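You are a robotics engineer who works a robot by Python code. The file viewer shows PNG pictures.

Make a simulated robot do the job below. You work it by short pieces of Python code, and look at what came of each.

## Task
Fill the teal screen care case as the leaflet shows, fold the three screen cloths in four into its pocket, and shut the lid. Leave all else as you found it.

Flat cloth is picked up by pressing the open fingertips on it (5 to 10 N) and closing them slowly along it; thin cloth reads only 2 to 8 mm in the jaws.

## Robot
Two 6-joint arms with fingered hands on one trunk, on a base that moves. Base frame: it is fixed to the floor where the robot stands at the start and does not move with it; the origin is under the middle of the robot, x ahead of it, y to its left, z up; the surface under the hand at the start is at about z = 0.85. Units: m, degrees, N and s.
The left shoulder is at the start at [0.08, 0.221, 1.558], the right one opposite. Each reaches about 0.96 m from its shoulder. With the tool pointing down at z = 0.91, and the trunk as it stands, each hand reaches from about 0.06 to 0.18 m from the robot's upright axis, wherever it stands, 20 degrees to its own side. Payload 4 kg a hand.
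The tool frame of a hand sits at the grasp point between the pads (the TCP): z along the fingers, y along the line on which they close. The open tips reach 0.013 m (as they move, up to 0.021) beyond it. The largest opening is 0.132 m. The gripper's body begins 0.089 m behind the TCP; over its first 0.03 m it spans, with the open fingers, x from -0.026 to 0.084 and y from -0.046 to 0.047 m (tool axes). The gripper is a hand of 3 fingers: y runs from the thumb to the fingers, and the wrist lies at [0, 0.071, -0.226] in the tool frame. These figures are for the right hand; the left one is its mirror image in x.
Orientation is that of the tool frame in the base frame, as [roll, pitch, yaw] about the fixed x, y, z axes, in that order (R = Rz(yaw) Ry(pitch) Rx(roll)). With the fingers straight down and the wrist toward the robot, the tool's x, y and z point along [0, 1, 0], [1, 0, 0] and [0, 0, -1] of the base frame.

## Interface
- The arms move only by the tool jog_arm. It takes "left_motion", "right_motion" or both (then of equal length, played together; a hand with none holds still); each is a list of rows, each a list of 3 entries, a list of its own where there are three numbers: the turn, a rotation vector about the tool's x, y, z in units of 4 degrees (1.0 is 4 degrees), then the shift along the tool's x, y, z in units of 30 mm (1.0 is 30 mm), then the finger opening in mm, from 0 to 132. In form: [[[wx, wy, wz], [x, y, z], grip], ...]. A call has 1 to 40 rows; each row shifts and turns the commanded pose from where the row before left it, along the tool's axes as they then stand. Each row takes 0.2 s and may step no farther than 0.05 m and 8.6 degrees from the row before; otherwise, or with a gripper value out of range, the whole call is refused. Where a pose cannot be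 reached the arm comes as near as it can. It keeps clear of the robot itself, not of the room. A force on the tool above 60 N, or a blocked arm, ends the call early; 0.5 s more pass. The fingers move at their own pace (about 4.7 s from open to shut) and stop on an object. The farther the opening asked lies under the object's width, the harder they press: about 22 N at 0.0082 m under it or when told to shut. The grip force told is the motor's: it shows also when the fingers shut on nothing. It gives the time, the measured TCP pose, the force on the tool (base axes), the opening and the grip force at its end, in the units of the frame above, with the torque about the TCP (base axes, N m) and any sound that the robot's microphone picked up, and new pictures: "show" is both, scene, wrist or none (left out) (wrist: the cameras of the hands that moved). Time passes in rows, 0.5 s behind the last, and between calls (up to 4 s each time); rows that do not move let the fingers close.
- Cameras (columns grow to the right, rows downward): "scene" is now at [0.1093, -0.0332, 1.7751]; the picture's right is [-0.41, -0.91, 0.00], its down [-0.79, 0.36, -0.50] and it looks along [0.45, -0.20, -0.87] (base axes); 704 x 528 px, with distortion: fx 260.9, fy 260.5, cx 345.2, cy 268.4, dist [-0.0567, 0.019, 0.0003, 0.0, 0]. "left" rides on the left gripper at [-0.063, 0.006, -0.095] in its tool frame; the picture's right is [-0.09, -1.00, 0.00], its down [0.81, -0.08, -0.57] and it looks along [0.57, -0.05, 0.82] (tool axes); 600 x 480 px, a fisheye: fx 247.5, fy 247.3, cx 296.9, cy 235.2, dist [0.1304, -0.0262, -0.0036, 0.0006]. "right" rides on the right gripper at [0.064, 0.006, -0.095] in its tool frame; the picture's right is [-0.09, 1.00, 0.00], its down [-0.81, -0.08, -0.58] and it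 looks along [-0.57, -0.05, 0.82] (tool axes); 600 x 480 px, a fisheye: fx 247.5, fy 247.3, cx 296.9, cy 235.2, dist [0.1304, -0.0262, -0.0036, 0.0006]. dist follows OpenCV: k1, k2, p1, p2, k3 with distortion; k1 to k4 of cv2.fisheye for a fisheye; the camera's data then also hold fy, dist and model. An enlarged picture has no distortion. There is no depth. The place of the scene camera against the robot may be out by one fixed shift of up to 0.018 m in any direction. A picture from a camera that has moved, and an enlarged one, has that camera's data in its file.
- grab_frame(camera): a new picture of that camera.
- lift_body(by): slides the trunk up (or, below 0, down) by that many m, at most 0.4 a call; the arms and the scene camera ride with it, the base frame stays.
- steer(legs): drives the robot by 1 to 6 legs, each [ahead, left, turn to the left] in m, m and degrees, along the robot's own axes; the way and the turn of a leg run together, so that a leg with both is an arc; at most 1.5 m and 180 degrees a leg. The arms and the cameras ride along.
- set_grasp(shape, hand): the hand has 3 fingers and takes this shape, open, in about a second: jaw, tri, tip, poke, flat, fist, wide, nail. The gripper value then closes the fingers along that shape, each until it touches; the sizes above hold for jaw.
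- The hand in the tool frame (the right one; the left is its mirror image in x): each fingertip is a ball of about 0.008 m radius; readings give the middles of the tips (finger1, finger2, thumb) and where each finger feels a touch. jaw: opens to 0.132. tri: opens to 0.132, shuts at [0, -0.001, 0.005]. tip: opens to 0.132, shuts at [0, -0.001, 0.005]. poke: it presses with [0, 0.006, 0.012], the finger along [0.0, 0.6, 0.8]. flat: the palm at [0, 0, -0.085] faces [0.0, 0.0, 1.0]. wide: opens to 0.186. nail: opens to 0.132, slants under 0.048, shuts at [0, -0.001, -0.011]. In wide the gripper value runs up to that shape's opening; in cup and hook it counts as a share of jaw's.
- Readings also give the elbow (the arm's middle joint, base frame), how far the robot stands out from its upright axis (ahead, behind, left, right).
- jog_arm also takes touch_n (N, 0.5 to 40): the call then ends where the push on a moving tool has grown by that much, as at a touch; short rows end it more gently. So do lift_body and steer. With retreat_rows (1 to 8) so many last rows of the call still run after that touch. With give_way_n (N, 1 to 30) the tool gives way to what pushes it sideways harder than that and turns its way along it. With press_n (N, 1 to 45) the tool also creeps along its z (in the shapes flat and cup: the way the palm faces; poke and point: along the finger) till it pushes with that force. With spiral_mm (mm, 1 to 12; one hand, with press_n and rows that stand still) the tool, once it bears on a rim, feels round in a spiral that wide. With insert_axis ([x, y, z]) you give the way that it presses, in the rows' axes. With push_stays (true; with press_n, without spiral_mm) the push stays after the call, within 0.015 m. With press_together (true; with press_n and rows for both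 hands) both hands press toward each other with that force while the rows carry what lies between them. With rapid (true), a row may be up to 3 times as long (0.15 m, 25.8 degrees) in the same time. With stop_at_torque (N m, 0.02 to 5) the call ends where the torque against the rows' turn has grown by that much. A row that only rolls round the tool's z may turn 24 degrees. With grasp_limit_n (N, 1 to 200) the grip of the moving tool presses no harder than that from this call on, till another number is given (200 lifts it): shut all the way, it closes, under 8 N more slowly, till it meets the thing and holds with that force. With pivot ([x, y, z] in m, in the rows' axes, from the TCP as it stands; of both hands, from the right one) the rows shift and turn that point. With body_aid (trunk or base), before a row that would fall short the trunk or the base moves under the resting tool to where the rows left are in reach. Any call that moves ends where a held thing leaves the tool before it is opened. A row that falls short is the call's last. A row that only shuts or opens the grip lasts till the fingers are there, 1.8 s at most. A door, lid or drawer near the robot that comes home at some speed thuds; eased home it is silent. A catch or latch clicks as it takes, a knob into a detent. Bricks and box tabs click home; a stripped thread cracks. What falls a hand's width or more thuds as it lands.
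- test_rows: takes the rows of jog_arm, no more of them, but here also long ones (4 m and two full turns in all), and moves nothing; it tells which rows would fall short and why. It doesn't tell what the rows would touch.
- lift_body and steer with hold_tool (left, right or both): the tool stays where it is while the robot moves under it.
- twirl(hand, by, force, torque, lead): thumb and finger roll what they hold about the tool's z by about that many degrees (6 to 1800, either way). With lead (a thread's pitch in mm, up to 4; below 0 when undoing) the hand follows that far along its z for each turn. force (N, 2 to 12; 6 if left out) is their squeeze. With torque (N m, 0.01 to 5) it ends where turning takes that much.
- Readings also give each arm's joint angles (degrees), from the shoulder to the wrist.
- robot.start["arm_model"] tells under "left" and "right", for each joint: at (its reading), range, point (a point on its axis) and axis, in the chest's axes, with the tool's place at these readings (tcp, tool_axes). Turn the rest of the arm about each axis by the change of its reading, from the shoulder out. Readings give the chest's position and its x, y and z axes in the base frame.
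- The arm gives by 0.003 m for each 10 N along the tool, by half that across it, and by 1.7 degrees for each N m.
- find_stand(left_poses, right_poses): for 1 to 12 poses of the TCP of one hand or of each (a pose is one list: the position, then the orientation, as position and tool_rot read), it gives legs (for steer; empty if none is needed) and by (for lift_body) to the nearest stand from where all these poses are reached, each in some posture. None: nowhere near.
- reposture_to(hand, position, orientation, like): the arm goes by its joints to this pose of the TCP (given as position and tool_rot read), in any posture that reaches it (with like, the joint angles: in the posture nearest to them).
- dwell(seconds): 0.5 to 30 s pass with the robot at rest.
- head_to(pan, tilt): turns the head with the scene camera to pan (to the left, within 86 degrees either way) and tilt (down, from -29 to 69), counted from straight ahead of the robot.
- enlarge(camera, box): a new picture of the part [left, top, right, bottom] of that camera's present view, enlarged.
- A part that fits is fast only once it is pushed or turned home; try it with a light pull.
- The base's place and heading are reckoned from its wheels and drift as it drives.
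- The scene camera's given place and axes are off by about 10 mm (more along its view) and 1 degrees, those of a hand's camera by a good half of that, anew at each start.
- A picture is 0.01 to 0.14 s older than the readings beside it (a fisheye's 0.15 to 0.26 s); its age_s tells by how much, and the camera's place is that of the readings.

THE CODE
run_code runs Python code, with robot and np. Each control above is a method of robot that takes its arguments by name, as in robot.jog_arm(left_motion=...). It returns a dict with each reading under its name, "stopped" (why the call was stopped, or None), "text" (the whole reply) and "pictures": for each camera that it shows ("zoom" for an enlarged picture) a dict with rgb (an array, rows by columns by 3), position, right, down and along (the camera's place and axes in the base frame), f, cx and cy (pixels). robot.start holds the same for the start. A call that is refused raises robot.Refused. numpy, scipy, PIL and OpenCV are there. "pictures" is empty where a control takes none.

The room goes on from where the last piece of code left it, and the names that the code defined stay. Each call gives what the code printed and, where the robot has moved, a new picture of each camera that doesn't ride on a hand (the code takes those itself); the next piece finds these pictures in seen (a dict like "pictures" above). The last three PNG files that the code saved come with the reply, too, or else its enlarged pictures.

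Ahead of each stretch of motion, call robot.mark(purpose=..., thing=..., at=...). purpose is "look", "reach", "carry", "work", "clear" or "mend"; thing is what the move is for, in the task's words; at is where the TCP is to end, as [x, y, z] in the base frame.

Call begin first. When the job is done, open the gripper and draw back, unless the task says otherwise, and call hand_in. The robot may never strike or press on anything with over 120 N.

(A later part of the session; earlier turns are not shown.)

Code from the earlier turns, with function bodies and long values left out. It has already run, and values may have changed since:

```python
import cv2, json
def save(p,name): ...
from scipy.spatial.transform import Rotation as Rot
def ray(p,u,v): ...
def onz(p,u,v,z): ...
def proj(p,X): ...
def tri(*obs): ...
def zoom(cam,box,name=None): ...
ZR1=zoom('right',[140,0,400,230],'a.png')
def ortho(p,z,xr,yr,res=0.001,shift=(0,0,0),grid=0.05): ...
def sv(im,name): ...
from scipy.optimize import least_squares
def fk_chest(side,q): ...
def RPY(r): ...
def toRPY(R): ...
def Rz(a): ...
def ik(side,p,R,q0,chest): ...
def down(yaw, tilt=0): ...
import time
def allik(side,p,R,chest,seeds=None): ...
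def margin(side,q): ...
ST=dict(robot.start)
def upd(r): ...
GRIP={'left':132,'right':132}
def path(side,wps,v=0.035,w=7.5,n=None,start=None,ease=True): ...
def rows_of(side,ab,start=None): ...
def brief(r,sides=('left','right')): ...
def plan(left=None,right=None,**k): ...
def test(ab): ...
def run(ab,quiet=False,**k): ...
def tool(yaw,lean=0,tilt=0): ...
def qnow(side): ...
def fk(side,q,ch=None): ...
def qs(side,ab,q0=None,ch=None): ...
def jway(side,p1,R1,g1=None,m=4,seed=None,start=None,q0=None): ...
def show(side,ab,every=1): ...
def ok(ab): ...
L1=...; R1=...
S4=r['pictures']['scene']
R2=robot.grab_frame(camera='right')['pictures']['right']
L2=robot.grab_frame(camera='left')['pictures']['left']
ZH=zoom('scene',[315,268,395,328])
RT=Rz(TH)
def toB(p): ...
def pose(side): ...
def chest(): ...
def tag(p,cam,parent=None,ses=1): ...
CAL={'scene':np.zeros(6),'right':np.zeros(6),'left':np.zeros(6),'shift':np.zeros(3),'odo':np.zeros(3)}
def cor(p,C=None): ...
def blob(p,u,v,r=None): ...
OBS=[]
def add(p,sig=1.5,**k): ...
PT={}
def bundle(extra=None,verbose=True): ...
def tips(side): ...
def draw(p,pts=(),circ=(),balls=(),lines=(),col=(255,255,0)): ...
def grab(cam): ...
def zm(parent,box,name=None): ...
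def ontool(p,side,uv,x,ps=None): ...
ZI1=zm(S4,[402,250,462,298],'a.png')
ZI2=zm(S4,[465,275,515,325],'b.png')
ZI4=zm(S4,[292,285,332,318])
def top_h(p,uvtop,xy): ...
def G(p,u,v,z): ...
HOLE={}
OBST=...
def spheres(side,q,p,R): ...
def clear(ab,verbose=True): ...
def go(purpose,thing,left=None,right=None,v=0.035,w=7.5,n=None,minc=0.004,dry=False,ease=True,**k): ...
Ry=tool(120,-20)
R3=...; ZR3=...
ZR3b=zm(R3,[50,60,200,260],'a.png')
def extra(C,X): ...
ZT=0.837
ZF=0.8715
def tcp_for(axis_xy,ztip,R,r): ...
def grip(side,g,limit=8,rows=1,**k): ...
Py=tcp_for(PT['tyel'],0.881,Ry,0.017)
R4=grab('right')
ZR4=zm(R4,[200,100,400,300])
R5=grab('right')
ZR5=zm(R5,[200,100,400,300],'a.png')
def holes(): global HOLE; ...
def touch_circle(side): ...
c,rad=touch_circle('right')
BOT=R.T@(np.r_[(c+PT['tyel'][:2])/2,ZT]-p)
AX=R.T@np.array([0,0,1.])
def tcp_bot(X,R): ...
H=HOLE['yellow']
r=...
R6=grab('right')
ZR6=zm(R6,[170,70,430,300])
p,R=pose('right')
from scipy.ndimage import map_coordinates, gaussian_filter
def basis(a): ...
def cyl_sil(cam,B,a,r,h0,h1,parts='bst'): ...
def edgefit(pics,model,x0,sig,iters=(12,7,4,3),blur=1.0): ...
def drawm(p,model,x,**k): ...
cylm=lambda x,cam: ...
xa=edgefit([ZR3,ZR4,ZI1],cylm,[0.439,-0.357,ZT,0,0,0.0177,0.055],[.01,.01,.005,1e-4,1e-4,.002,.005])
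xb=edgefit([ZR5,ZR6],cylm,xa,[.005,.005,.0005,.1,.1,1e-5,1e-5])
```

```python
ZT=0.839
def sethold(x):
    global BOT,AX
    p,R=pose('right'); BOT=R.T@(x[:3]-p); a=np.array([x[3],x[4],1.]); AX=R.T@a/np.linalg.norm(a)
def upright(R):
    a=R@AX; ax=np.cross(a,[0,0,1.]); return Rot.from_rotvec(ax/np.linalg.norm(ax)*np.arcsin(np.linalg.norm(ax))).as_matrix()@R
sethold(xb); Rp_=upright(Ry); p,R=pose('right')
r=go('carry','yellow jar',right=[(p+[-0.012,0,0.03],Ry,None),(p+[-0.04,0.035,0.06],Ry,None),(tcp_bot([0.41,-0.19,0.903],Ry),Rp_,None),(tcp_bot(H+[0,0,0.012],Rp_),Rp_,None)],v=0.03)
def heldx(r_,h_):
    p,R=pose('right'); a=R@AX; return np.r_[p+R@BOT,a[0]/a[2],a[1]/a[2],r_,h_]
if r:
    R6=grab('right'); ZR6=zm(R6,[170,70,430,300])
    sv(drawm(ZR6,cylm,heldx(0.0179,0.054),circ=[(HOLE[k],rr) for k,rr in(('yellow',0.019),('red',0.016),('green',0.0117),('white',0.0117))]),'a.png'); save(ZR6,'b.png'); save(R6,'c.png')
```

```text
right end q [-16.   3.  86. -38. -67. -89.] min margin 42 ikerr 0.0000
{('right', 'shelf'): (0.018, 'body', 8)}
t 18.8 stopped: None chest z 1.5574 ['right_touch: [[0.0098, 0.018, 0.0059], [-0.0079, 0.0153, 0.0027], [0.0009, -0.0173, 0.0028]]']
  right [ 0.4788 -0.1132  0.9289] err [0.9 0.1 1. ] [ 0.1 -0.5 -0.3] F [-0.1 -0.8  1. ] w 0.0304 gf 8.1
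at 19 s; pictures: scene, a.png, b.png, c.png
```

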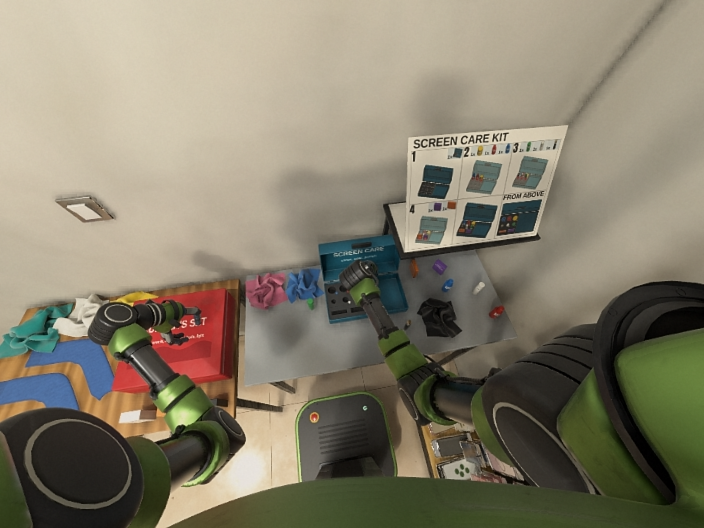

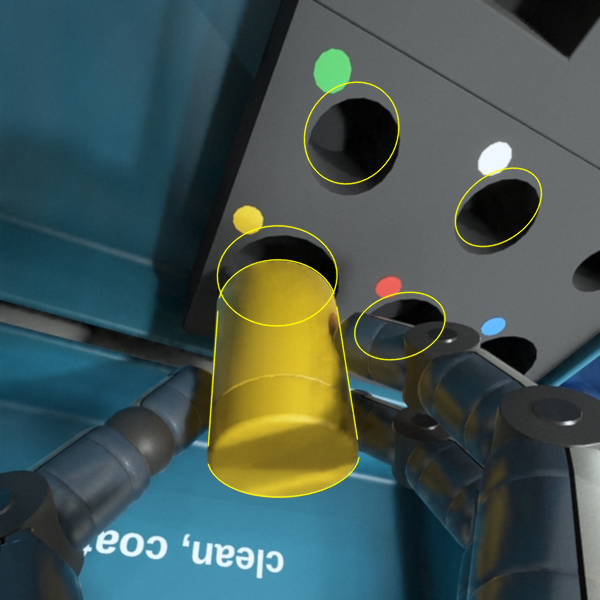

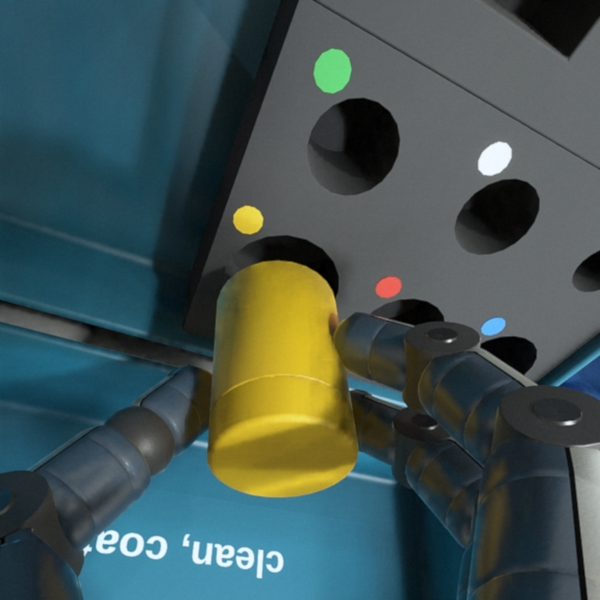

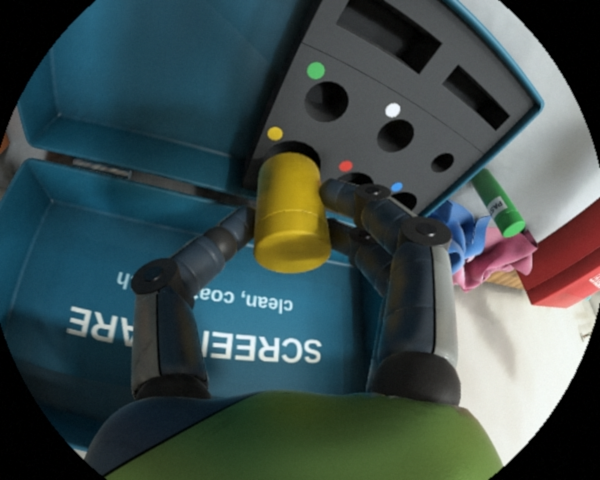

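```python
PE={}
def key(p): return (p['cam'],)+tuple(np.round(p['position'],4))
def cor(p,C=None,E=None):
    C=C or CAL; E=PE if E is None else E; c=C[p['cam']]+E.get(key(p),0); Rp=p['Rp']
    M=Rp@Rot.from_rotvec(c[3:]).as_matrix()@Rp.T
    pos=np.array(p['position'])+Rp@c[:3]
    if p['cam']=='scene': pos=pos+(C['shift'] if p['ses']==0 else Rz(-12.7)@C['shift'])
    if p['ses']==0:
        O=Rz(np.degrees(C['odo'][2])); pos=O@pos+np.r_[C['odo'][:2],0]; M=O@M
    M=RT@M; q=dict(p); q['position']=RT@pos
    for k in('right','down','along'): q[k]=M@np.array(p[k])
    return q
def bundle(extra=None,verbose=True,shown=()):
    names=sorted({n for _,n,_,_ in OBS if len({key(o[0]) for o in OBS if o[1]==n})>1})
    for n in names:
        if n not in PT: PT[n]=tri(*[(cor(p),*uv) for p,m,uv,s in OBS if m==n])[0]
    keys=['scene','right','left','shift','odo']; sz=[6,6,6,3,3]; off=np.r_[0,np.cumsum(sz)]
    pics={}
    for p,n,uv,s in OBS:
        if n in names: pics.setdefault(id(p),(p,[]))[1].append((names.index(n),uv,s))
    pk=sorted({key(p) for p,l in pics.values()}); n0=off[-1]+6*len(pk)
    sg=np.r_[[.008,.008,.012],[.017]*3,[.005]*3,[.009]*3,[.005]*3,[.009]*3,[.008]*3,[.005,.005,.012],np.tile([.0006]*3+[.0015]*3,len(pk))]
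    pics=[(p,np.array([i for i,_,_ in l]),np.array([uv for _,uv,_ in l],float),np.array([s for _,_,s in l])) for p,l in pics.values()]
    def f(x,det=False):
        C={k:x[off[i]:off[i+1]] for i,k in enumerate(keys)}; E=dict(zip(pk,x[off[-1]:n0].reshape(-1,6))); X=x[n0:].reshape(-1,3); res=[x[:n0]/sg]; D=[]
        for p,I,UV,S in pics:
            e=proj(cor(p,C,E),X[I])-UV; res.append((e/S[:,None]).ravel())
            if det: D+= [(p['cam'],names[i],ee.round(1)) for i,s,ee in zip(I,S,e) if np.hypot(*ee)>2.5*s]
        if extra: res.append(extra(C,dict(zip(names,X))))
        return D if det else np.concatenate(res)
    x0=np.r_[np.concatenate([CAL[k] for k in keys]),np.concatenate([PE.get(k,np.zeros(6)) for k in pk]),np.concatenate([PT[n] for n in names])]
    s=least_squares(f,x0,loss='soft_l1',f_scale=2,x_scale=0.01,max_nfev=12)
    sd=np.sqrt(np.diag(np.linalg.inv(s.jac.T@s.jac)))
    for i,k in enumerate(keys):
        CAL[k]=s.x[off[i]:off[i+1]]
        if verbose: print(k,(CAL[k]*1000).round(1),'+-',(sd[off[i]:off[i+1]]*1000).round(1))
    for k,e in zip(pk,s.x[off[-1]:n0].reshape(-1,6)): PE[k]=e
    if verbose: print('pose errs',[(k[0][0],(PE[k]*1000).round(1).tolist()) for k in pk if np.abs(PE[k][:3]).max()>0.0007])
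    for i,n in enumerate(names):
        PT[n]=s.x[n0+3*i:n0+3*i+3]
        if n in shown: print(n,PT[n],(sd[n0+3*i:n0+3*i+3]*1000).round(1))
    print('rms',np.sqrt(np.mean(s.fun**2)),f(s.x,True))
add(ZR6,d_g=(333,71),d_w=(494,158),d_y=(248,219),d_r=(388,287),d_b=(493,326),fbr=(182,331))
add(R6,0.8,pfr=(358,-9) if False else (337,25),pbl=(421,72),pfl=(442,44),ofr=(459,65),obr=(443,87),obl=(497,131),ofl=(510,113),h2b=(72,159),h2a=(131,175),Ecare=(68,334),tgreen=(514,228))
OBS[:]=[(p,'pbr' if (p is R6 and n=='pfr') else n,uv,s) for p,n,uv,s in OBS]
t=time.time(); bundle(extra,True,('d_y','d_b','tyel','tblue','twhite','tpen','tgreen','o_bnl','p_bnl','shfl')); print(time.time()-t)
```

```text
scene [ 22.   -0.6 -11.5  17.  -17.3  -5.5] +- [6.2 5.5 7.1 4.6 4.4 3.1]
right [-0.3 -3.1 -4.8 -3.4 11.1  4.7] +- [1.  2.3 3.3 2.4 2.4 2.6]
left [-2.3 -5.   0.4  5.8 -2.7  1.1] +- [3.8 4.5 5.  8.9 8.1 9. ]
shift [3.8 0.1 3.3] +- [4.5 5.  6.9]
odo [ 1.8 -1.1  4.9] +- [0.9 1.  1.7]
pose errs [('r', [0.6, 0.3, 0.7, -0.4, -0.1, -0.1]), ('r', [-0.8, 0.2, -0.1, -0.0, -0.5, 0.0]), ('r', [-0.0, 0.1, 0.8, -0.1, 0.1, -0.5]), ('r', [-0.7, -1.0, -1.7, 0.5, -0.4, 0.6])]
d_b [ 0.466  -0.0358  0.8714] [1.6 0.9 4. ]
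d_y [ 0.4626 -0.1318  0.8711] [1.7 0.8 3.9]
o_bnl [ 0.5008 -0.3603  0.8365] [2.3 1.  4. ]
p_bnl [ 0.494  -0.478   0.8374] [2.6 1.5 4.2]
shfl [ 0.4289 -0.2369  1.1234] [ 8.1  5.1 15.3]
tblue [ 0.4273 -0.4736  0.9114] [2.5 1.6 4.2]
tgreen [0.4342 0.0658 0.9026] [1.7 1.4 4. ]
tpen [ 0.2951 -0.2708  0.9131] [1.8 1.  4.1]
twhite [ 0.3957 -0.5887  0.9056] [2.6 2.5 4.7]
tyel [ 0.4393 -0.3579  0.892 ] [1.9 0.9 3.8]
rms 0.6550777433164977 [('scene', 'shfl', array([2.6, 5.1])), ('right', 'obr', array([-0.3, -2.3])), ('right', 'ofl', array([0. , 2.3]))]
2.47312593460083
at 19 s; pictures: none, as the robot has not moved
```

```python
R7=grab('right'); ZR7=zm(R7,[170,70,430,300]); print(R7['position'],R6['position'],R7['age_s'])
print([ (np.round(blob(ZR7,*uv),1),np.round(blob(ZR6,*uv),1)) for uv in[(333,71),(494,158),(248,219),(388,287)]])
rr=robot.grab_frame(camera='right'); print(rr.keys())
```

```text
[ 0.354  -0.2377  0.9981] [ 0.354  -0.2377  0.9981] 0.252
[(array([332.1,  70.6]), array([332.1,  70.6])), (array([494.4, 158.4]), array([494.4, 158.4])), (array([247.8, 219.6]), array([247.8, 219.5])), (array([388.2, 286.8]), array([388.3, 286.8]))]
dict_keys(['stopped', 'text', 'taken', 'pictures'])
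at 19 s; pictures: 089_zoom.png
```

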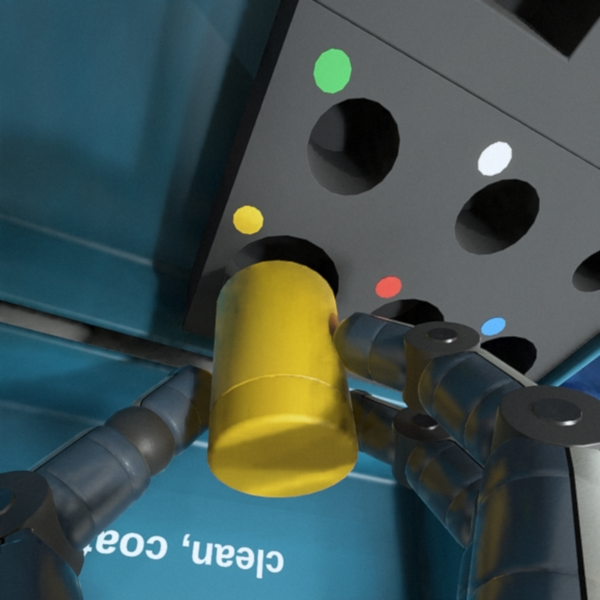

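```python
r=upd(robot.dwell(seconds=0.5)); print(pose('right')[0],r['right_tool_rot'],r['right_mean force'])
R7=grab('right'); ZR7=zm(R7,[170,70,430,300]); print(R7['position'],R6['position'],R7['age_s'])
print([ (np.round(blob(ZR7,*uv),1),np.round(blob(ZR6,*uv),1)) for uv in[(333,71),(494,158),(248,219),(388,287)]])
```

```text
[ 0.4791 -0.1133  0.9291] [179.6, 18.7, -163.2] [-0.39, -0.65, 0.83]
[ 0.3542 -0.2379  0.9981] [ 0.354  -0.2377  0.9981] 0.228
[(array([337.8,  61.6]), array([332.1,  70.6])), (array([501.1, 142.4]), array([494.4, 158.4])), (array([245.2, 206.1]), array([247.8, 219.5])), (array([390.3, 277.1]), array([388.3, 286.8]))]
at 19 s; pictures: scene, 093_zoom.png
```

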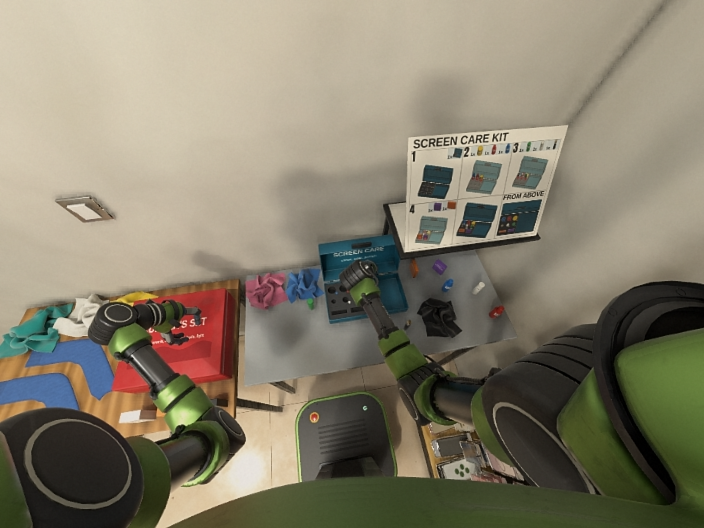

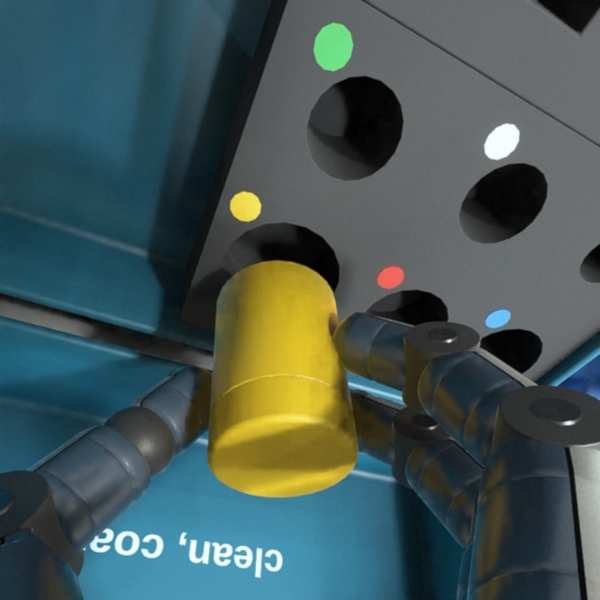

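```python
STALE={key(R1):8,key(R3):6,key(R4):3,key(R6):8,key(R2):2,key(L1):8,key(L2):2}
import inspect
def bundle(extra=None,verbose=True,shown=()):
    names=sorted({n for _,n,_,_ in OBS if len({key(o[0]) for o in OBS if o[1]==n})>1})
    for n in names:
        if n not in PT: PT[n]=tri(*[(cor(p),*uv) for p,m,uv,s in OBS if m==n])[0]
    keys=['scene','right','left','shift','odo']; sz=[6,6,6,3,3]; off=np.r_[0,np.cumsum(sz)]
    pics={}
    for p,n,uv,s in OBS:
        if n in names: pics.setdefault(id(p),(p,[]))[1].append((names.index(n),uv,s))
    pk=sorted({key(p) for p,l in pics.values()}); n0=off[-1]+6*len(pk)
    sg=np.r_[[.008,.008,.012],[.017]*3,[.005]*3,[.009]*3,[.005]*3,[.009]*3,[.008]*3,[.005,.005,.012],np.concatenate([np.array([.0006]*3+[.0015]*3)*STALE.get(k,1) for k in pk])]
    pics=[(p,np.array([i for i,_,_ in l]),np.array([uv for _,uv,_ in l],float),np.array([s for _,_,s in l])) for p,l in pics.values()]
    def f(x,det=False):
        C={k:x[off[i]:off[i+1]] for i,k in enumerate(keys)}; E=dict(zip(pk,x[off[-1]:n0].reshape(-1,6))); X=x[n0:].reshape(-1,3); res=[x[:n0]/sg]; D=[]
        for p,I,UV,S in pics:
            e=proj(cor(p,C,E),X[I])-UV; res.append((e/S[:,None]).ravel())
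            if det: D+= [(p['cam'],names[i],ee.round(1)) for i,s,ee in zip(I,S,e) if np.hypot(*ee)>2.5*s]
        if extra: res.append(extra(C,dict(zip(names,X))))
        return D if det else np.concatenate(res)
    x0=np.r_[np.concatenate([CAL[k] for k in keys]),np.concatenate([PE.get(k,np.zeros(6)) for k in pk]),np.concatenate([PT[n] for n in names])]
    s=least_squares(f,x0,loss='soft_l1',f_scale=2,x_scale=0.01,max_nfev=15)
    sd=np.sqrt(np.diag(np.linalg.inv(s.jac.T@s.jac)))
    for i,k in enumerate(keys):
        CAL[k]=s.x[off[i]:off[i+1]]
        if verbose: print(k,(CAL[k]*1000).round(1),'+-',(sd[off[i]:off[i+1]]*1000).round(1))
    for k,e in zip(pk,s.x[off[-1]:n0].reshape(-1,6)): PE[k]=e
    if verbose: print('pose errs',[(k[0][0],STALE.get(k,1),(PE[k]*1000).round(1).tolist()) for k in pk if np.abs(PE[k][:3]).max()>0.0007])
    for i,n in enumerate(names):
        PT[n]=s.x[n0+3*i:n0+3*i+3]
        if n in shown: print(n,PT[n],(sd[n0+3*i:n0+3*i+3]*1000).round(1))
    print('rms',np.sqrt(np.mean(s.fun**2)),f(s.x,True))
add(ZR7,d_g=(333,47),d_w=(502,141),d_y=(245,206),d_r=(390,277),d_b=(498,318),fbr=(180,323))
def track(p0,p1,names=None,half=10,srch=14,sig=None):
    for p,n,uv,s in list(OBS):
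        if p is p0 and (names is None or n in names):
            u,v=int(round(uv[0])),int(round(uv[1])); a=p0['rgb'][v-half:v+half+1,u-half:u+half+1]
            x0,y0=max(u-half-srch,0),max(v-half-srch,0); b=p1['rgb'][y0:v+half+srch+1,x0:u+half+srch+1]
            m=cv2.matchTemplate(b,a,cv2.TM_CCOEFF_NORMED); j,i=np.unravel_index(m.argmax(),m.shape)
            if m.max()>0.85: OBS.append((p1,n,(x0+i+half+uv[0]-u,y0+j+half+uv[1]-v),sig or s))
track(R6,R7,sig=1.0)
add(ZR5,3,o_bnl=(0,0)); OBS.pop()
add(ZR5,3,o_tnl=(176,594),o_tnr=(131,583))
SH=('d_y','d_b','tyel','tblue','twhite','tpen','tgreen','o_bnl','p_bnl','shfl')
bundle(extra,True,SH)
ZF=np.mean([PT[k][2] for k in('d_b','d_r','d_y','d_w','d_g')]); holes()
```

```text
scene [ 5.6 -5.3 -5.2  9.5 -8.8 -8.5] +- [5.5 5.8 7.1 4.9 4.5 3.5]
right [ 1.9 -2.3 -5.8 -4.2  9.8  4. ] +- [1.3 2.6 3.5 3.2 3.4 3.1]
left [-1.8 -2.2  0.1  2.6 -2.2  0.7] +- [3.8 4.2 5.  8.4 8.1 9. ]
shift [ 3.3 -7.4  4.6] +- [4.8 4.9 7. ]
odo [-1.9 -1.2  6.2] +- [1.5 1.7 2. ]
pose errs [('r', 2, [0.5, -0.2, -1.6, -0.8, 0.1, 0.0]), ('r', 8, [-0.0, 2.6, 2.1, 1.3, -0.5, -1.3]), ('r', 6, [2.1, 1.0, -1.0, -1.0, 0.8, -0.8]), ('r', 3, [0.2, 1.3, -0.7, 0.4, -0.1, 0.1]), ('r', 8, [-0.7, -1.2, -4.3, 0.4, 0.5, 0.8])]
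d_b [ 0.4623 -0.0361  0.8752] [1.8 1.2 4.1]
d_y [ 0.459  -0.1312  0.8751] [1.8 1.1 4.1]
o_bnl [ 0.4972 -0.3582  0.8407] [2.5 1.5 4.3]
p_bnl [ 0.4906 -0.4752  0.8415] [2.8 1.9 4.4]
shfl [ 0.4272 -0.233   1.1271] [ 7.8  5.1 14.8]
tblue [ 0.4257 -0.4717  0.9138] [2.7 2.  4.5]
tgreen [0.4309 0.0647 0.9061] [1.8 1.5 4.2]
tpen [ 0.2945 -0.2695  0.9145] [2.  1.3 4.3]
twhite [ 0.3937 -0.586   0.9097] [2.9 2.9 4.9]
tyel [ 0.4366 -0.3557  0.8956] [2.1 1.3 4.1]
rms 0.5872004859207005 [('scene', 'shfl', array([2.6, 4.6])), ('right', 'ofl', array([-0.1,  2. ]))]
{'blue': array([ 0.4775, -0.0205,  0.8752]), 'red': array([ 0.4779, -0.0653,  0.8752]), 'yellow': array([ 0.4763, -0.1133,  0.8752]), 'pen': array([ 0.4296, -0.0208,  0.8752]), 'white': array([ 0.4301, -0.0657,  0.8752]), 'green': array([ 0.4304, -0.1135,  0.8752])} [ 0.0001 -0.0002  0.    ]
at 19 s; pictures: none, as the robot has not moved
```

```python
ZT=0.841
xa=edgefit([ZR3,ZR4,ZI1],cylm,[0.4366,-0.3557,ZT,0,0,0.0177,0.055],[.01,.01,.005,1e-4,1e-4,.002,.005]); print(xa)
xb=edgefit([ZR5],cylm,xa,[.005,.005,.003,.1,.1,1e-5,1e-5]); print(xb)
x0=heldx(xa[5],xa[6]); print(x0)
xc=edgefit([ZR7],cylm,x0,[.005,.005,.005,.1,.1,1e-5,1e-5]); print(xc)
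def ringm(t0=0,t1=360):
    t=np.radians(np.linspace(t0,t1,30))
    return lambda x,cam:[np.c_[x[0]+x[2]*np.cos(t),x[1]+x[2]*np.sin(t),np.full(len(t),ZF)]]
for k,rr,t0,t1 in(('yellow',0.019,130,290),('green',0.0117,0,350),('white',0.0117,0,350),('red',0.0157,150,270)):
    x=edgefit([ZR7],ringm(t0,t1),[*HOLE[k][:2],rr],[.003,.003,.001],iters=(6,4,3)); print(k,x,HOLE[k],edgefit([ZH],ringm(),[*HOLE[k][:2],rr],[.003,.003,.001],iters=(6,4,3)))
sv(drawm(ZR7,cylm,xc,circ=[(HOLE[k],rr) for k,rr in(('yellow',0.019),('red',0.0157),('green',0.0117),('white',0.0117))]),'a.png')
```

```text
[ 0.4371 -0.3555  0.8431 -0.      0.      0.0179  0.0536]
[ 0.4388 -0.3583  0.8426 -0.0218 -0.0007  0.0179  0.0536]
[ 0.4818 -0.1138  0.8847 -0.0097 -0.0031  0.0179  0.0536]
[ 0.4803 -0.1132  0.8869 -0.019  -0.0019  0.0179  0.0536]
yellow [ 0.4767 -0.1133  0.0187] [ 0.4763 -0.1133  0.8752] [ 0.4766 -0.113   0.0186]
green [ 0.4307 -0.1136  0.0116] [ 0.4304 -0.1135  0.8752] [ 0.4307 -0.1133  0.0117]
white [ 0.4303 -0.0658  0.0116] [ 0.4301 -0.0657  0.8752] [ 0.4303 -0.0655  0.0117]
red [ 0.4783 -0.0654  0.0156] [ 0.4779 -0.0653  0.8752] [ 0.4782 -0.065   0.0156]
at 19 s; pictures: a.png
```

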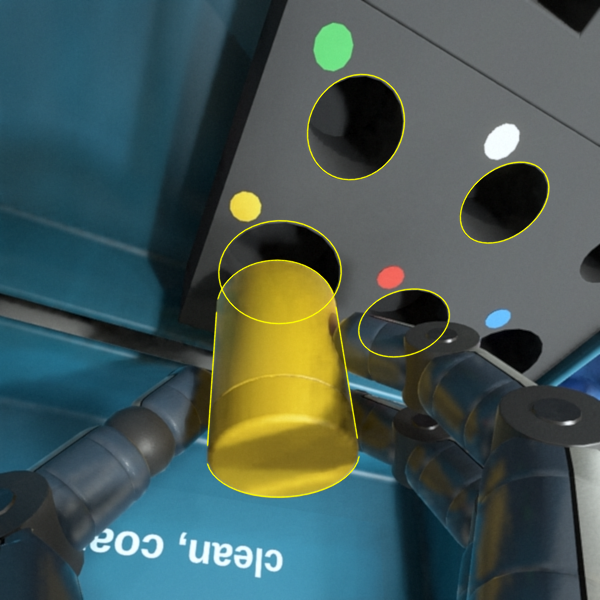

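```python
for k in HOLE: HOLE[k]=HOLE[k]+[0.0003,0,0]
OBST['table']=([0.187,-0.67,0.8],[0.62,0.315,ZT]); OBST['case']=([0.352,-0.293,0.83],[0.512,0.005,0.883])
sethold(xc); Rp_=upright(pose('right')[1]); H=HOLE['yellow']
r=go('carry','yellow jar',right=[(tcp_bot(H+[0,0,0.004],Rp_),Rp_,None),(tcp_bot(H+[0,0,-0.010],Rp_),Rp_,None),(tcp_bot(H+[0,0,-0.032],Rp_),Rp_,None)],v=0.005,touch_n=4)
p,R=pose('right'); print('bottom',p+R@BOT)
R8=grab('right'); ZR8=zm(R8,[170,70,430,300],'a.png')
```

```text
right end q [-16.   5.  77. -39. -62. -84.] min margin 48 ikerr 0.0000
{}
t 21.6 stopped: stopped in row 9 (right hand): the force on the tool changed by as much as was asked; the commanded pose now lies on the row's line, as far along as the tool got chest z 1.5573 ['right_touch: [[0.012, 0.0183, 0.0079], [-0.0077, 0.0161, 0.0031], [0.0001, -0.0167, 0.0026]]', "stopped in row 9 (right hand): the force on the tool changed by as much as was asked; the commanded pose now lies on the row's line, as far along as the tool got"]
  right [ 0.4768 -0.1133  0.9   ] err [ 0.7  0.  14.6] [ 0.3  0.3 -0.1] F [ 0.  -0.5  1.2] w 0.0307 gf 8.0
bottom [ 0.477  -0.113   0.8578]
at 22 s; pictures: scene, a.png
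```

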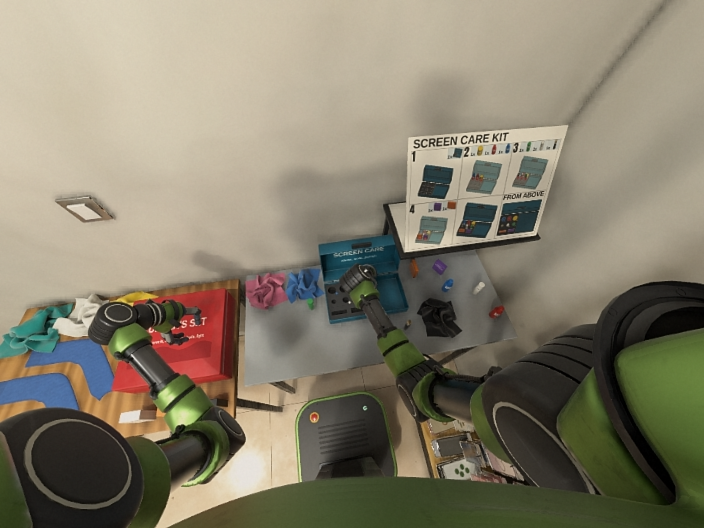

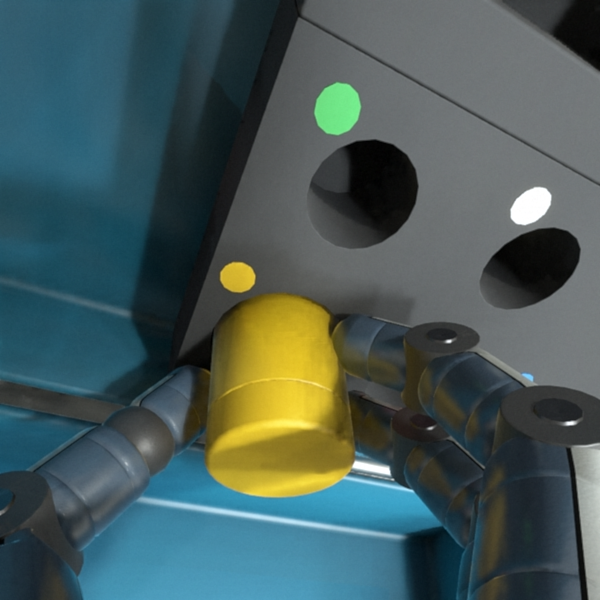

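```python
def crop(im,box,s=3,gamma=1.0):
    a=im[box[1]:box[3],box[0]:box[2]].astype(float)/255
    return cv2.resize((np.clip(a,0,1)**gamma*255).astype(np.uint8),None,fx=s,fy=s,interpolation=cv2.INTER_CUBIC)
a=crop(ZH['rgb'],(100,110,450,430),2,0.55)
b=crop(draw(ZH,circ=[(HOLE['yellow']-[0,0,0.018],0.0187),(HOLE['red']-[0,0,0.024],0.0156),(HOLE['blue']-[0,0,0.030],0.0156),(HOLE['green']-[0,0,0.018],0.0116),(HOLE['white']-[0,0,0.03],0.0116)]),(100,110,450,430),2,0.55)
sv(np.hstack([a,b]),'a.png')
sv(crop(ZR1['rgb'],(150,0,550,530),2,0.55),'b.png')
print(ST['text'])
```

```text
time_s: 21.6
left_position: [0.4323, 0.3465, 1.0208]
left_tool_rot: [-179.9, -0.1, -147.7]
left_force: [-0.5, 0.9, 0.0]
left_wrist_torque: [-0.15, -0.07, 0.0]
left_grip_width: 0.0396
left_finger_force: 0.0
left_shape: jaw
left_fingertips: [[-0.0119, 0.0279, 0.005], [0.0118, 0.0278, 0.0053], [-0.0003, -0.0292, 0.0043]]
left_joint angles: [38.9, 0.9, 0.0, 106.3, 40.6, -99.3, 105.7]
left_elbow: [0.089, 0.257, 1.183]
right_position: [0.4399, -0.2161, 0.9]
right_tool_rot: [178.7, 17.6, -163.6]
right_force: [-0.1, -0.5, 1.2]
right_wrist_torque: [0.1, 0.13, 0.07]
right_grip_width: 0.0307
right_finger_force: 8.0
right_shape: jaw
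right_fingertips: [[0.0121, 0.0228, 0.0058], [-0.012, 0.0214, 0.0053], [0.0009, -0.024, 0.004]]
right_touch: [[0.012, 0.0183, 0.0079], [-0.0077, 0.0161, 0.0031], [0.0001, -0.0167, 0.0026]]
right_joint angles: [-15.6, 3.7, 0.0, 81.2, -38.1, -63.9, -86.4]
right_elbow: [0.016, -0.19, 1.186]
right joints allow a turn about the tool's z of: [290.0, -60.0]
trunk travel left (down, up): [-0.81, 0.03]
robot x, y, heading: [-0.0819, 0.0409, -12.7]
stands out: [0.59, 0.29, 0.53, 0.31]
chest position: [-0.0728, 0.0394, 1.5573]
chest axes: [[0.9761, -0.2172, -0.0021], [0.2172, 0.9761, -0.0006], [0.0022, 0.0001, 1.0]]
head pan, tilt: [-9.9, 60.1]
stopped in row 9 (right hand): the force on the tool changed by as much as was asked; the commanded pose now lies on the row's line, as far along as the tool got
at 22 s; pictures: a.png, b.png
```

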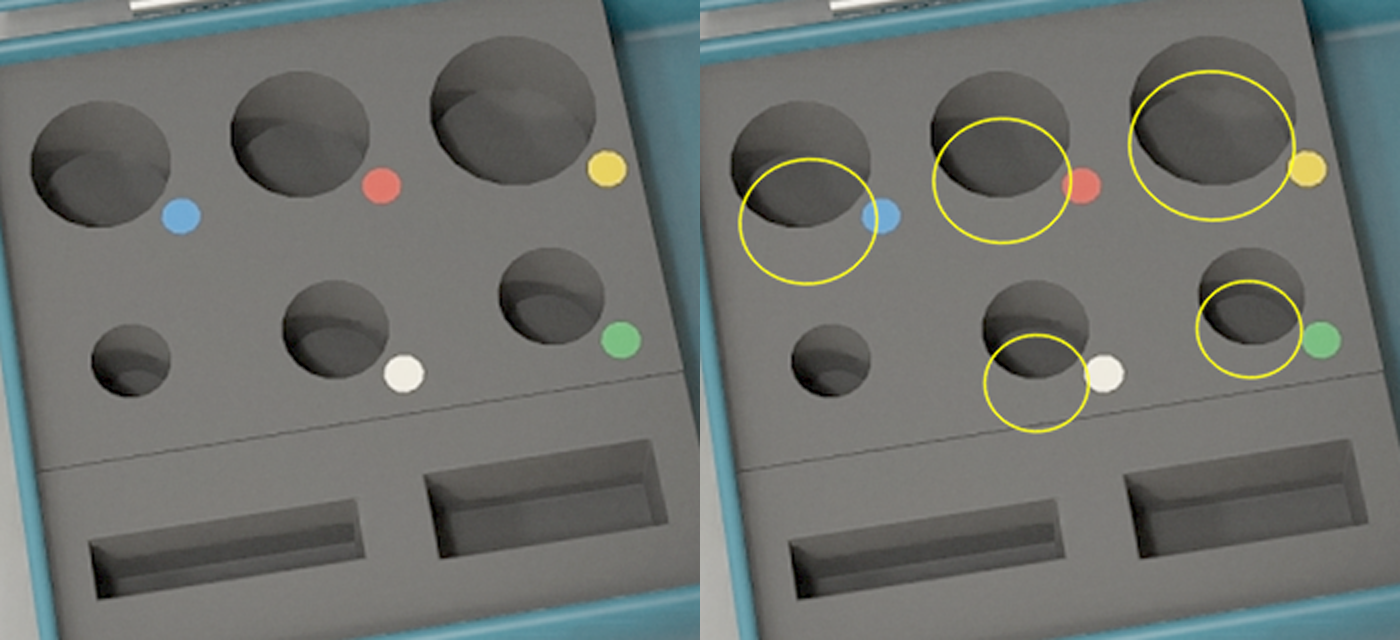

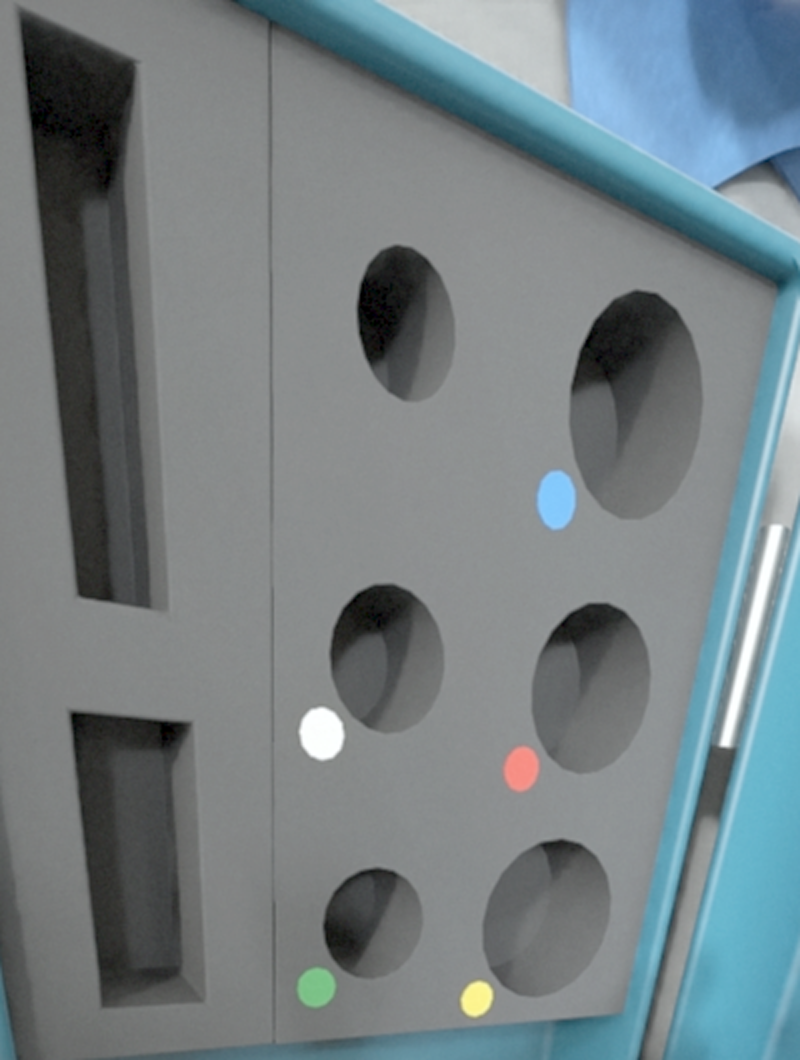

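```python
r=go('work','yellow jar',right=[(p+[0,0,-0.011],R,None)],v=0.002,touch_n=7,ease=False)
p,R=pose('right'); print('bottom',p+R@BOT, ST['right_fingertips'],ST['right_wrist_torque'])
R8=grab('right'); ZR8=zm(R8,[170,70,430,300],'a.png')
```

```text
right end q [-16.   5.  78. -39. -62. -85.] min margin 52 ikerr 0.0000
{('right', 'lid'): (0.049, 'body', 1)}
t 23.0 stopped: stopped in row 4 (right hand): the force on the tool changed by as much as was asked; the commanded pose now lies on the row's line, as far along as the tool got chest z 1.5573 ['right_touch: [[0.0118, 0.0194, 0.0069], [-0.0084, 0.0146, 0.0025], [0.0014, -0.0162, 0.0037]]', "stopped in row 4 (right hand): the force on the tool changed by as much as was asked; the commanded pose now lies on the row's line, as far along as the tool got"]
  right [ 0.4758 -0.1134  0.9   ] err [-1.  -0.1 11. ] [ 0.  0. -0.] F [ 0.3 -0.3  1.5] w 0.0297 gf 9.4
bottom [ 0.476  -0.1131  0.8578] [[0.0121, 0.0228, 0.0058], [-0.0127, 0.0209, 0.0046], [0.0009, -0.024, 0.004]] [0.1, 0.13, 0.04]
at 23 s; pictures: scene, a.png
```

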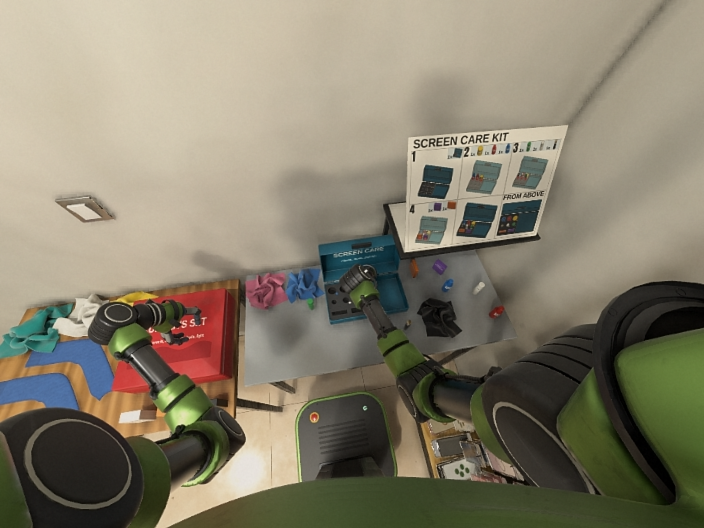

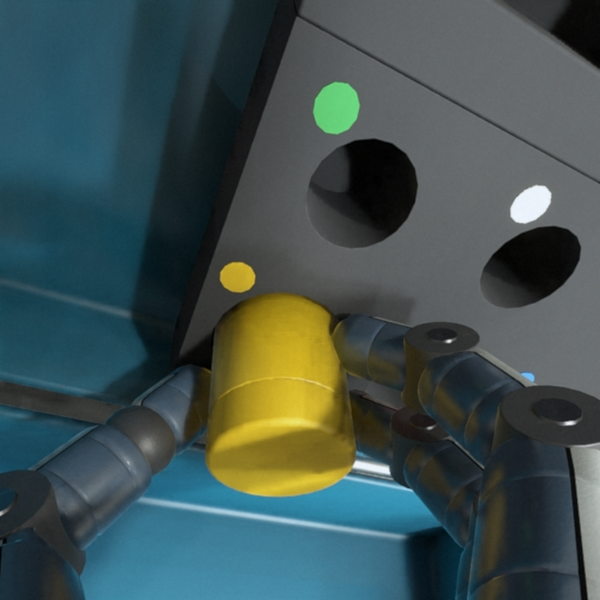

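```python
robot.mark(purpose='clear',thing='yellow jar',at=toB(p))
r=grip('right',48,rows=2)
R9=grab('right'); ZR9=zm(R9,[170,70,430,300])
cylt=lambda x,cam: cyl_sil(cam,x[:3],[x[3],x[4],1],x[5],0.028,x[6],'st')
x=edgefit([ZR9],cylt,[*H[:2],0.85,0,0,0.0179,0.0536],[.001,.001,.02,.02,.02,1e-5,1e-5],iters=(30,15,7,4)); print(x)
sv(drawm(ZR9,cylt,x),'a.png')
```

```text
grip None w 0.0498 gf 0.1 F [-0.5 -1.7  5.8] tips [[0.0112, 0.0353, 0.0052], [-0.0118, 0.0322, 0.0065], [0.0, -0.0333, 0.004]] ['right_touch: [[0.0162, 0.0361, 0.0136], -, [-0.0049, -0.0363, 0.013]]']
[ 0.4737 -0.1126  0.8503 -0.0153 -0.0067  0.0179  0.0536]
at 25 s; pictures: scene, a.png
```

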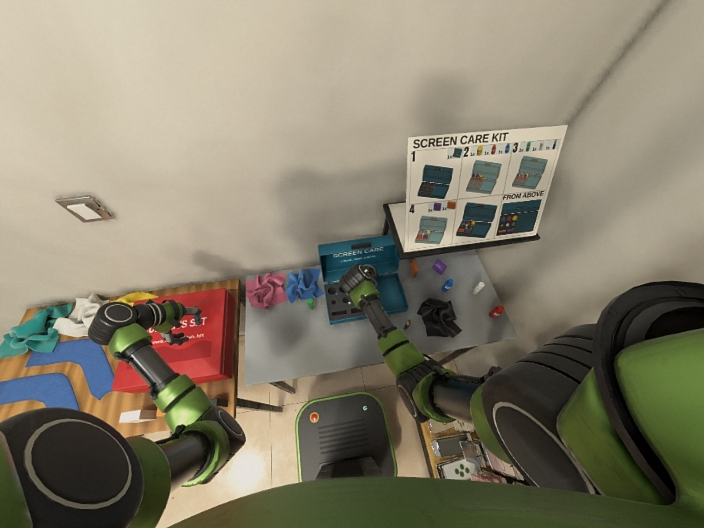

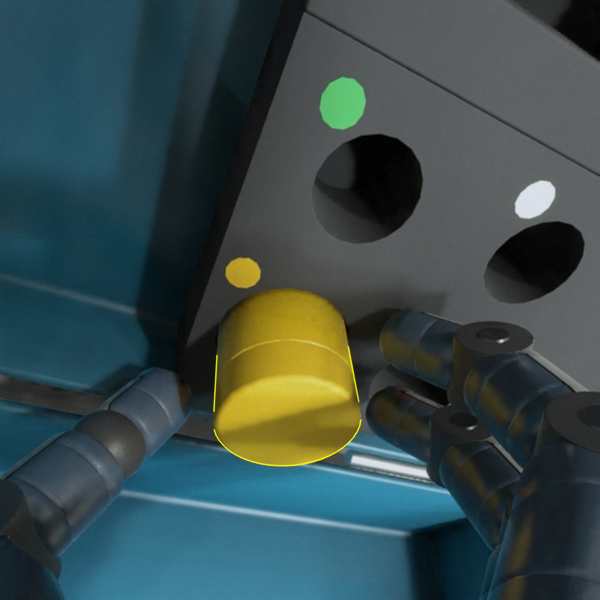

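```python
p,R=pose('right'); t1=p+R@[0.0162,0.0361,0.0136]; t2=p+R@[-0.0049,-0.0363,0.013]; print(p,t1,t2)
add(ZR9,d_g=(343,103),d_w=(535,199),d_y=(243,272))
ex0=extra
def extra2(C,X):
    z=np.mean([X[n][2] for n in('d_b','d_r','d_y','d_w','d_g')])
    return np.r_[ex0(C,X),(z-t1[2])/0.0007,(X['tyel'][:2]-[0.4362,-0.3565])/0.0015]
bundle(extra2,True,SH+('k1','tfl','o_tnl','p_tnl','h1a','h2b'))
ZF=np.mean([PT[k][2] for k in('d_b','d_r','d_y','d_w','d_g')]); holes()
ZT=np.mean([PT[n][2] for n in('o_bnl','o_bnr','p_bnl','p_bfl','tfl','k1','k3')]); print(ZT,ZF)
def botm(x,cam): # x: bottom xyz, tilt2, r body, h body, r cap, h top
    a=[x[3],x[4],1]
    return cyl_sil(cam,x[:3],a,x[5],0,x[6],'bs')+cyl_sil(cam,x[:3],a,x[7],x[6]+0.006,x[8],'st')
xblue=edgefit([ZI1,ZR3b],botm,[*PT['tblue'][:2],ZT+0.001,0,0,0.0145,0.052,0.008,0.072],[.004,.004,.001,1e-4,1e-4,.002,.005,.002,.005]); print(xblue)
b=G(ZI2,383,410,ZT)
xred=edgefit([ZI2],botm,[*b[:2],ZT+0.001,0,0,*xblue[5:]],[.004,.004,.0001,1e-4,1e-4,.002,.005,.002,.005]); print(xred)
xwhite=edgefit([ZI2],cylm,[*PT['twhite'][:2],ZT+0.001,0,0,0.0105,0.069],[.004,.004,.0001,1e-4,1e-4,.002,.005]); print(xwhite)
xgreen=edgefit([ZI4],cylm,[*PT['tgreen'][:2],ZT+0.001,0,0,0.0105,0.064],[.004,.004,.0001,1e-4,1e-4,.002,.005]); print(xgreen)
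im=dict(ZI2); im['rgb']=drawm(ZI2,botm,xred)
sv(drawm(im,cylm,xwhite),'a.png'); sv(np.hstack([drawm(ZI1,botm,xblue)[:,300:],drawm(ZR3b,botm,xblue)[:525]]),'b.png')
```

```text
[ 0.4754 -0.1132  0.9013] [ 0.4475 -0.0871  0.8843] [ 0.5007 -0.1402  0.8895]
scene [  6.1  -7.4  -8.3   9.   -7.5 -11.4] +- [5.5 6.  7.2 4.9 4.4 3.2]
right [  2.5   5.  -13.3  -2.4  11.7   4.3] +- [0.9 1.2 1.3 3.2 3.2 3. ]
left [-2.7  2.3 -0.7 -1.9 -3.1  0.2] +- [3.8 3.9 5.  8.2 8.2 9. ]
shift [ 1.5 -7.1  7.3] +- [4.7 4.9 7.4]
odo [-1.3 -0.5  7.5] +- [1.4 1.5 2. ]
pose errs [('r', 2, [-0.1, -0.5, -1.8, -0.9, -0.2, -0.8]), ('r', 8, [-0.7, 1.0, 0.8, 0.7, -1.1, -2.1]), ('r', 6, [2.1, 1.0, -0.8, -1.1, 2.8, -0.9]), ('r', 3, [0.4, 1.2, -0.6, 0.5, 0.5, -0.0]), ('r', 1, [-0.8, 1.2, 1.3, -0.8, -1.5, 1.0]), ('r', 8, [-0.4, -1.9, -5.1, 0.6, 2.0, -0.3])]
d_b [ 0.4586 -0.037   0.8859] [1.1 1.  1.2]
d_y [ 0.4555 -0.1317  0.8858] [1.  0.9 1.2]
h1a [ 0.5079 -0.0324  0.8931] [1.4 1.1 1.4]
h2b [ 0.5092 -0.2524  0.8927] [1.2 1.1 1.5]
k1 [ 0.3418 -0.3286  0.8509] [1.5 1.3 2.2]
o_bnl [ 0.495  -0.358   0.8504] [1.7 1.2 1.9]
o_tnl [ 0.4943 -0.3576  0.9081] [1.7 1.1 1.5]
p_bnl [ 0.4889 -0.4751  0.8509] [2.2 1.7 2.3]
p_tnl [ 0.4895 -0.4762  0.904 ] [2.6 1.9 2.7]
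shfl [ 0.4274 -0.2344  1.1312] [ 8.   5.3 15. ]
tblue [ 0.4241 -0.4718  0.9233] [2.  1.8 2.4]
tfl [0.182  0.3125 0.8502] [2.8 3.5 2.2]
tgreen [0.427  0.0633 0.9168] [1.2 1.4 1.4]
tpen [ 0.2923 -0.2697  0.925 ] [1.4 1.1 2. ]
twhite [ 0.3925 -0.5858  0.9194] [2.2 2.7 3.1]
tyel [ 0.4346 -0.3557  0.9052] [1.2 1.  1.5]
rms 0.6399378787123197 [('scene', 'shfl', array([2.5, 4.4]))]
{'blue': array([ 0.4736, -0.0214,  0.8858]), 'red': array([ 0.4741, -0.0661,  0.8858]), 'yellow': array([ 0.4727, -0.1138,  0.8858]), 'pen': array([ 0.426 , -0.0218,  0.8858]), 'white': array([ 0.4266, -0.0665,  0.8858]), 'green': array([ 0.4271, -0.1142,  0.8858])} [ 0.0001 -0.0002  0.    ]
0.8506529511090647 0.8858204361377963
[ 0.425  -0.472   0.8518 -0.     -0.      0.015   0.052   0.009   0.0712]
[ 0.2891 -0.6161  0.8517  0.      0.      0.0146  0.052   0.0089  0.0723]
[ 0.3922 -0.5852  0.8517  0.      0.      0.0109  0.0682]
[ 0.4273  0.0638  0.8517 -0.      0.      0.0107  0.0661]
at 25 s; pictures: a.png, b.png
```

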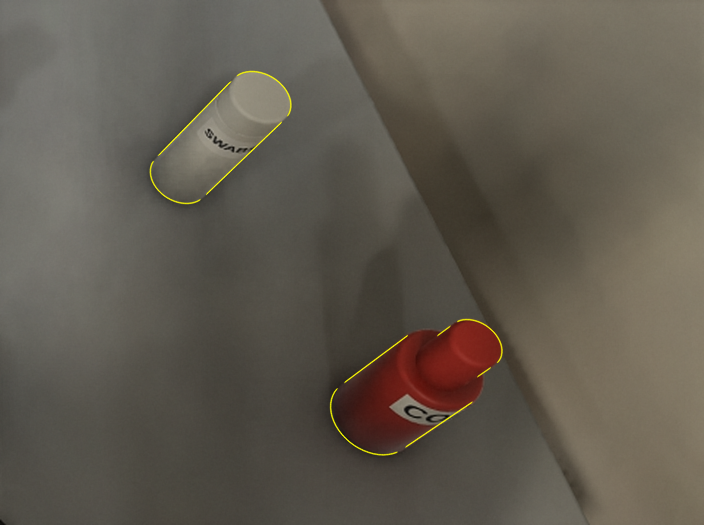

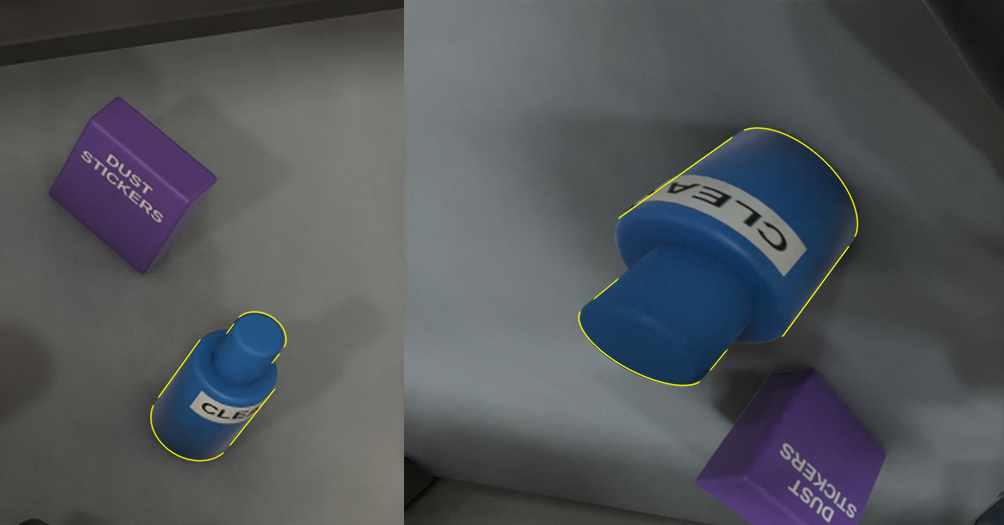

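```python
ZT=0.8505
OBST['table']=([0.185,-0.67,0.8],[0.62,0.315,ZT]); OBST['case']=([0.35,-0.293,0.83],[0.51,0.005,0.892]); OBST['lid']=([0.535,-0.295,0.89],[0.63,0.008,1.06]); OBST['shelf']=([0.412,-0.68,1.122],[0.64,-0.224,1.5]); OBST['redbox']=([0.27,0.345,0.8],[0.60,0.75,0.93])
o,d=ray(cor(S4),620,66); print('room corner',o+d*(0.635-o[0])/d[0])
def go(purpose,thing,left=None,right=None,v=0.035,w=7.5,n=None,minc=0.004,dry=False,ease=True,still=0,ab=None,**k):
    ab=ab or plan(left=left,right=right,v=v,w=w,n=n,ease=ease); c=clear(ab)
    for s in ab: ab[s]=list(ab[s])+[ab[s][-1]]*still
    if not ok(ab) or c<minc or dry: print('NOT RUN',c,len(next(iter(ab.values())))); return None
    robot.mark(purpose=purpose,thing=thing,at=toB(ab['right' if 'right' in ab else 'left'][-1][0]))
    r=run(ab,quiet=True,**k)
    print('t',r['time_s'],'stopped:',r['stopped'],'chest z',r['chest position'][2],[l for l in r['text'].split('\n') if not l.startswith(('left_','right_','time_s','trunk travel','robot x','stands out','chest ','head pan','left joints','right joints','stopped')) or 'touch' in l])
    for s,a in ab.items():
        print(' ',s,pose(s)[0],'err',((pose(s)[0]-a[-1][0])*1000).round(1),np.degrees(Rot.from_matrix(pose(s)[1]@a[-1][1].T).as_rotvec()).round(1),'F',(RT@r[s+'_force']).round(1),'w',r[s+'_grip_width'],'gf',r[s+'_finger_force'])
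    return r
Rr=tool(95); Pr=tcp_for(xred,0.914,Rr,0.009); print(Pr)
p,R=pose('right')
r=go('reach','red bottle',right=[(p+[-0.005,0,0.035],R,None),([0.40,-0.16,0.975],tool(118,-16),None),([0.33,-0.36,0.985],tool(105,-8),44),([0.295,-0.57,0.972],Rr,40),(Pr+[0,0,0.03],Rr,40)],v=0.04,still=1)
if r:
    Ra=grab('right'); ZRa=zm(Ra,[190,70,400,290]); sv(drawm(ZRa,botm,xred),'a.png')
```

```text
room corner [ 0.635  -0.7505  1.5274]
[ 0.2893 -0.6184  0.919 ]
right end q [  51.   11.   82.  -25.  -60. -140.] min margin 32 ikerr 0.0000
{('right', 'shelf'): (0.021, 'body', 5), ('right', 'lid'): (0.047, 'body', 1), ('right', 'rack'): (0.031, 'fore0', 17), ('right', 'rwall'): (0.049, 'body', 17)}
t 29.2 stopped: None chest z 1.5574 []
  right [ 0.2899 -0.6188  0.9496] err [ 0.6 -0.4  0.6] [-0.5  0.2  0.1] F [ 0.  -0.2  0.1] w 0.0406 gf 0.1
at 29 s; pictures: scene, a.png
```

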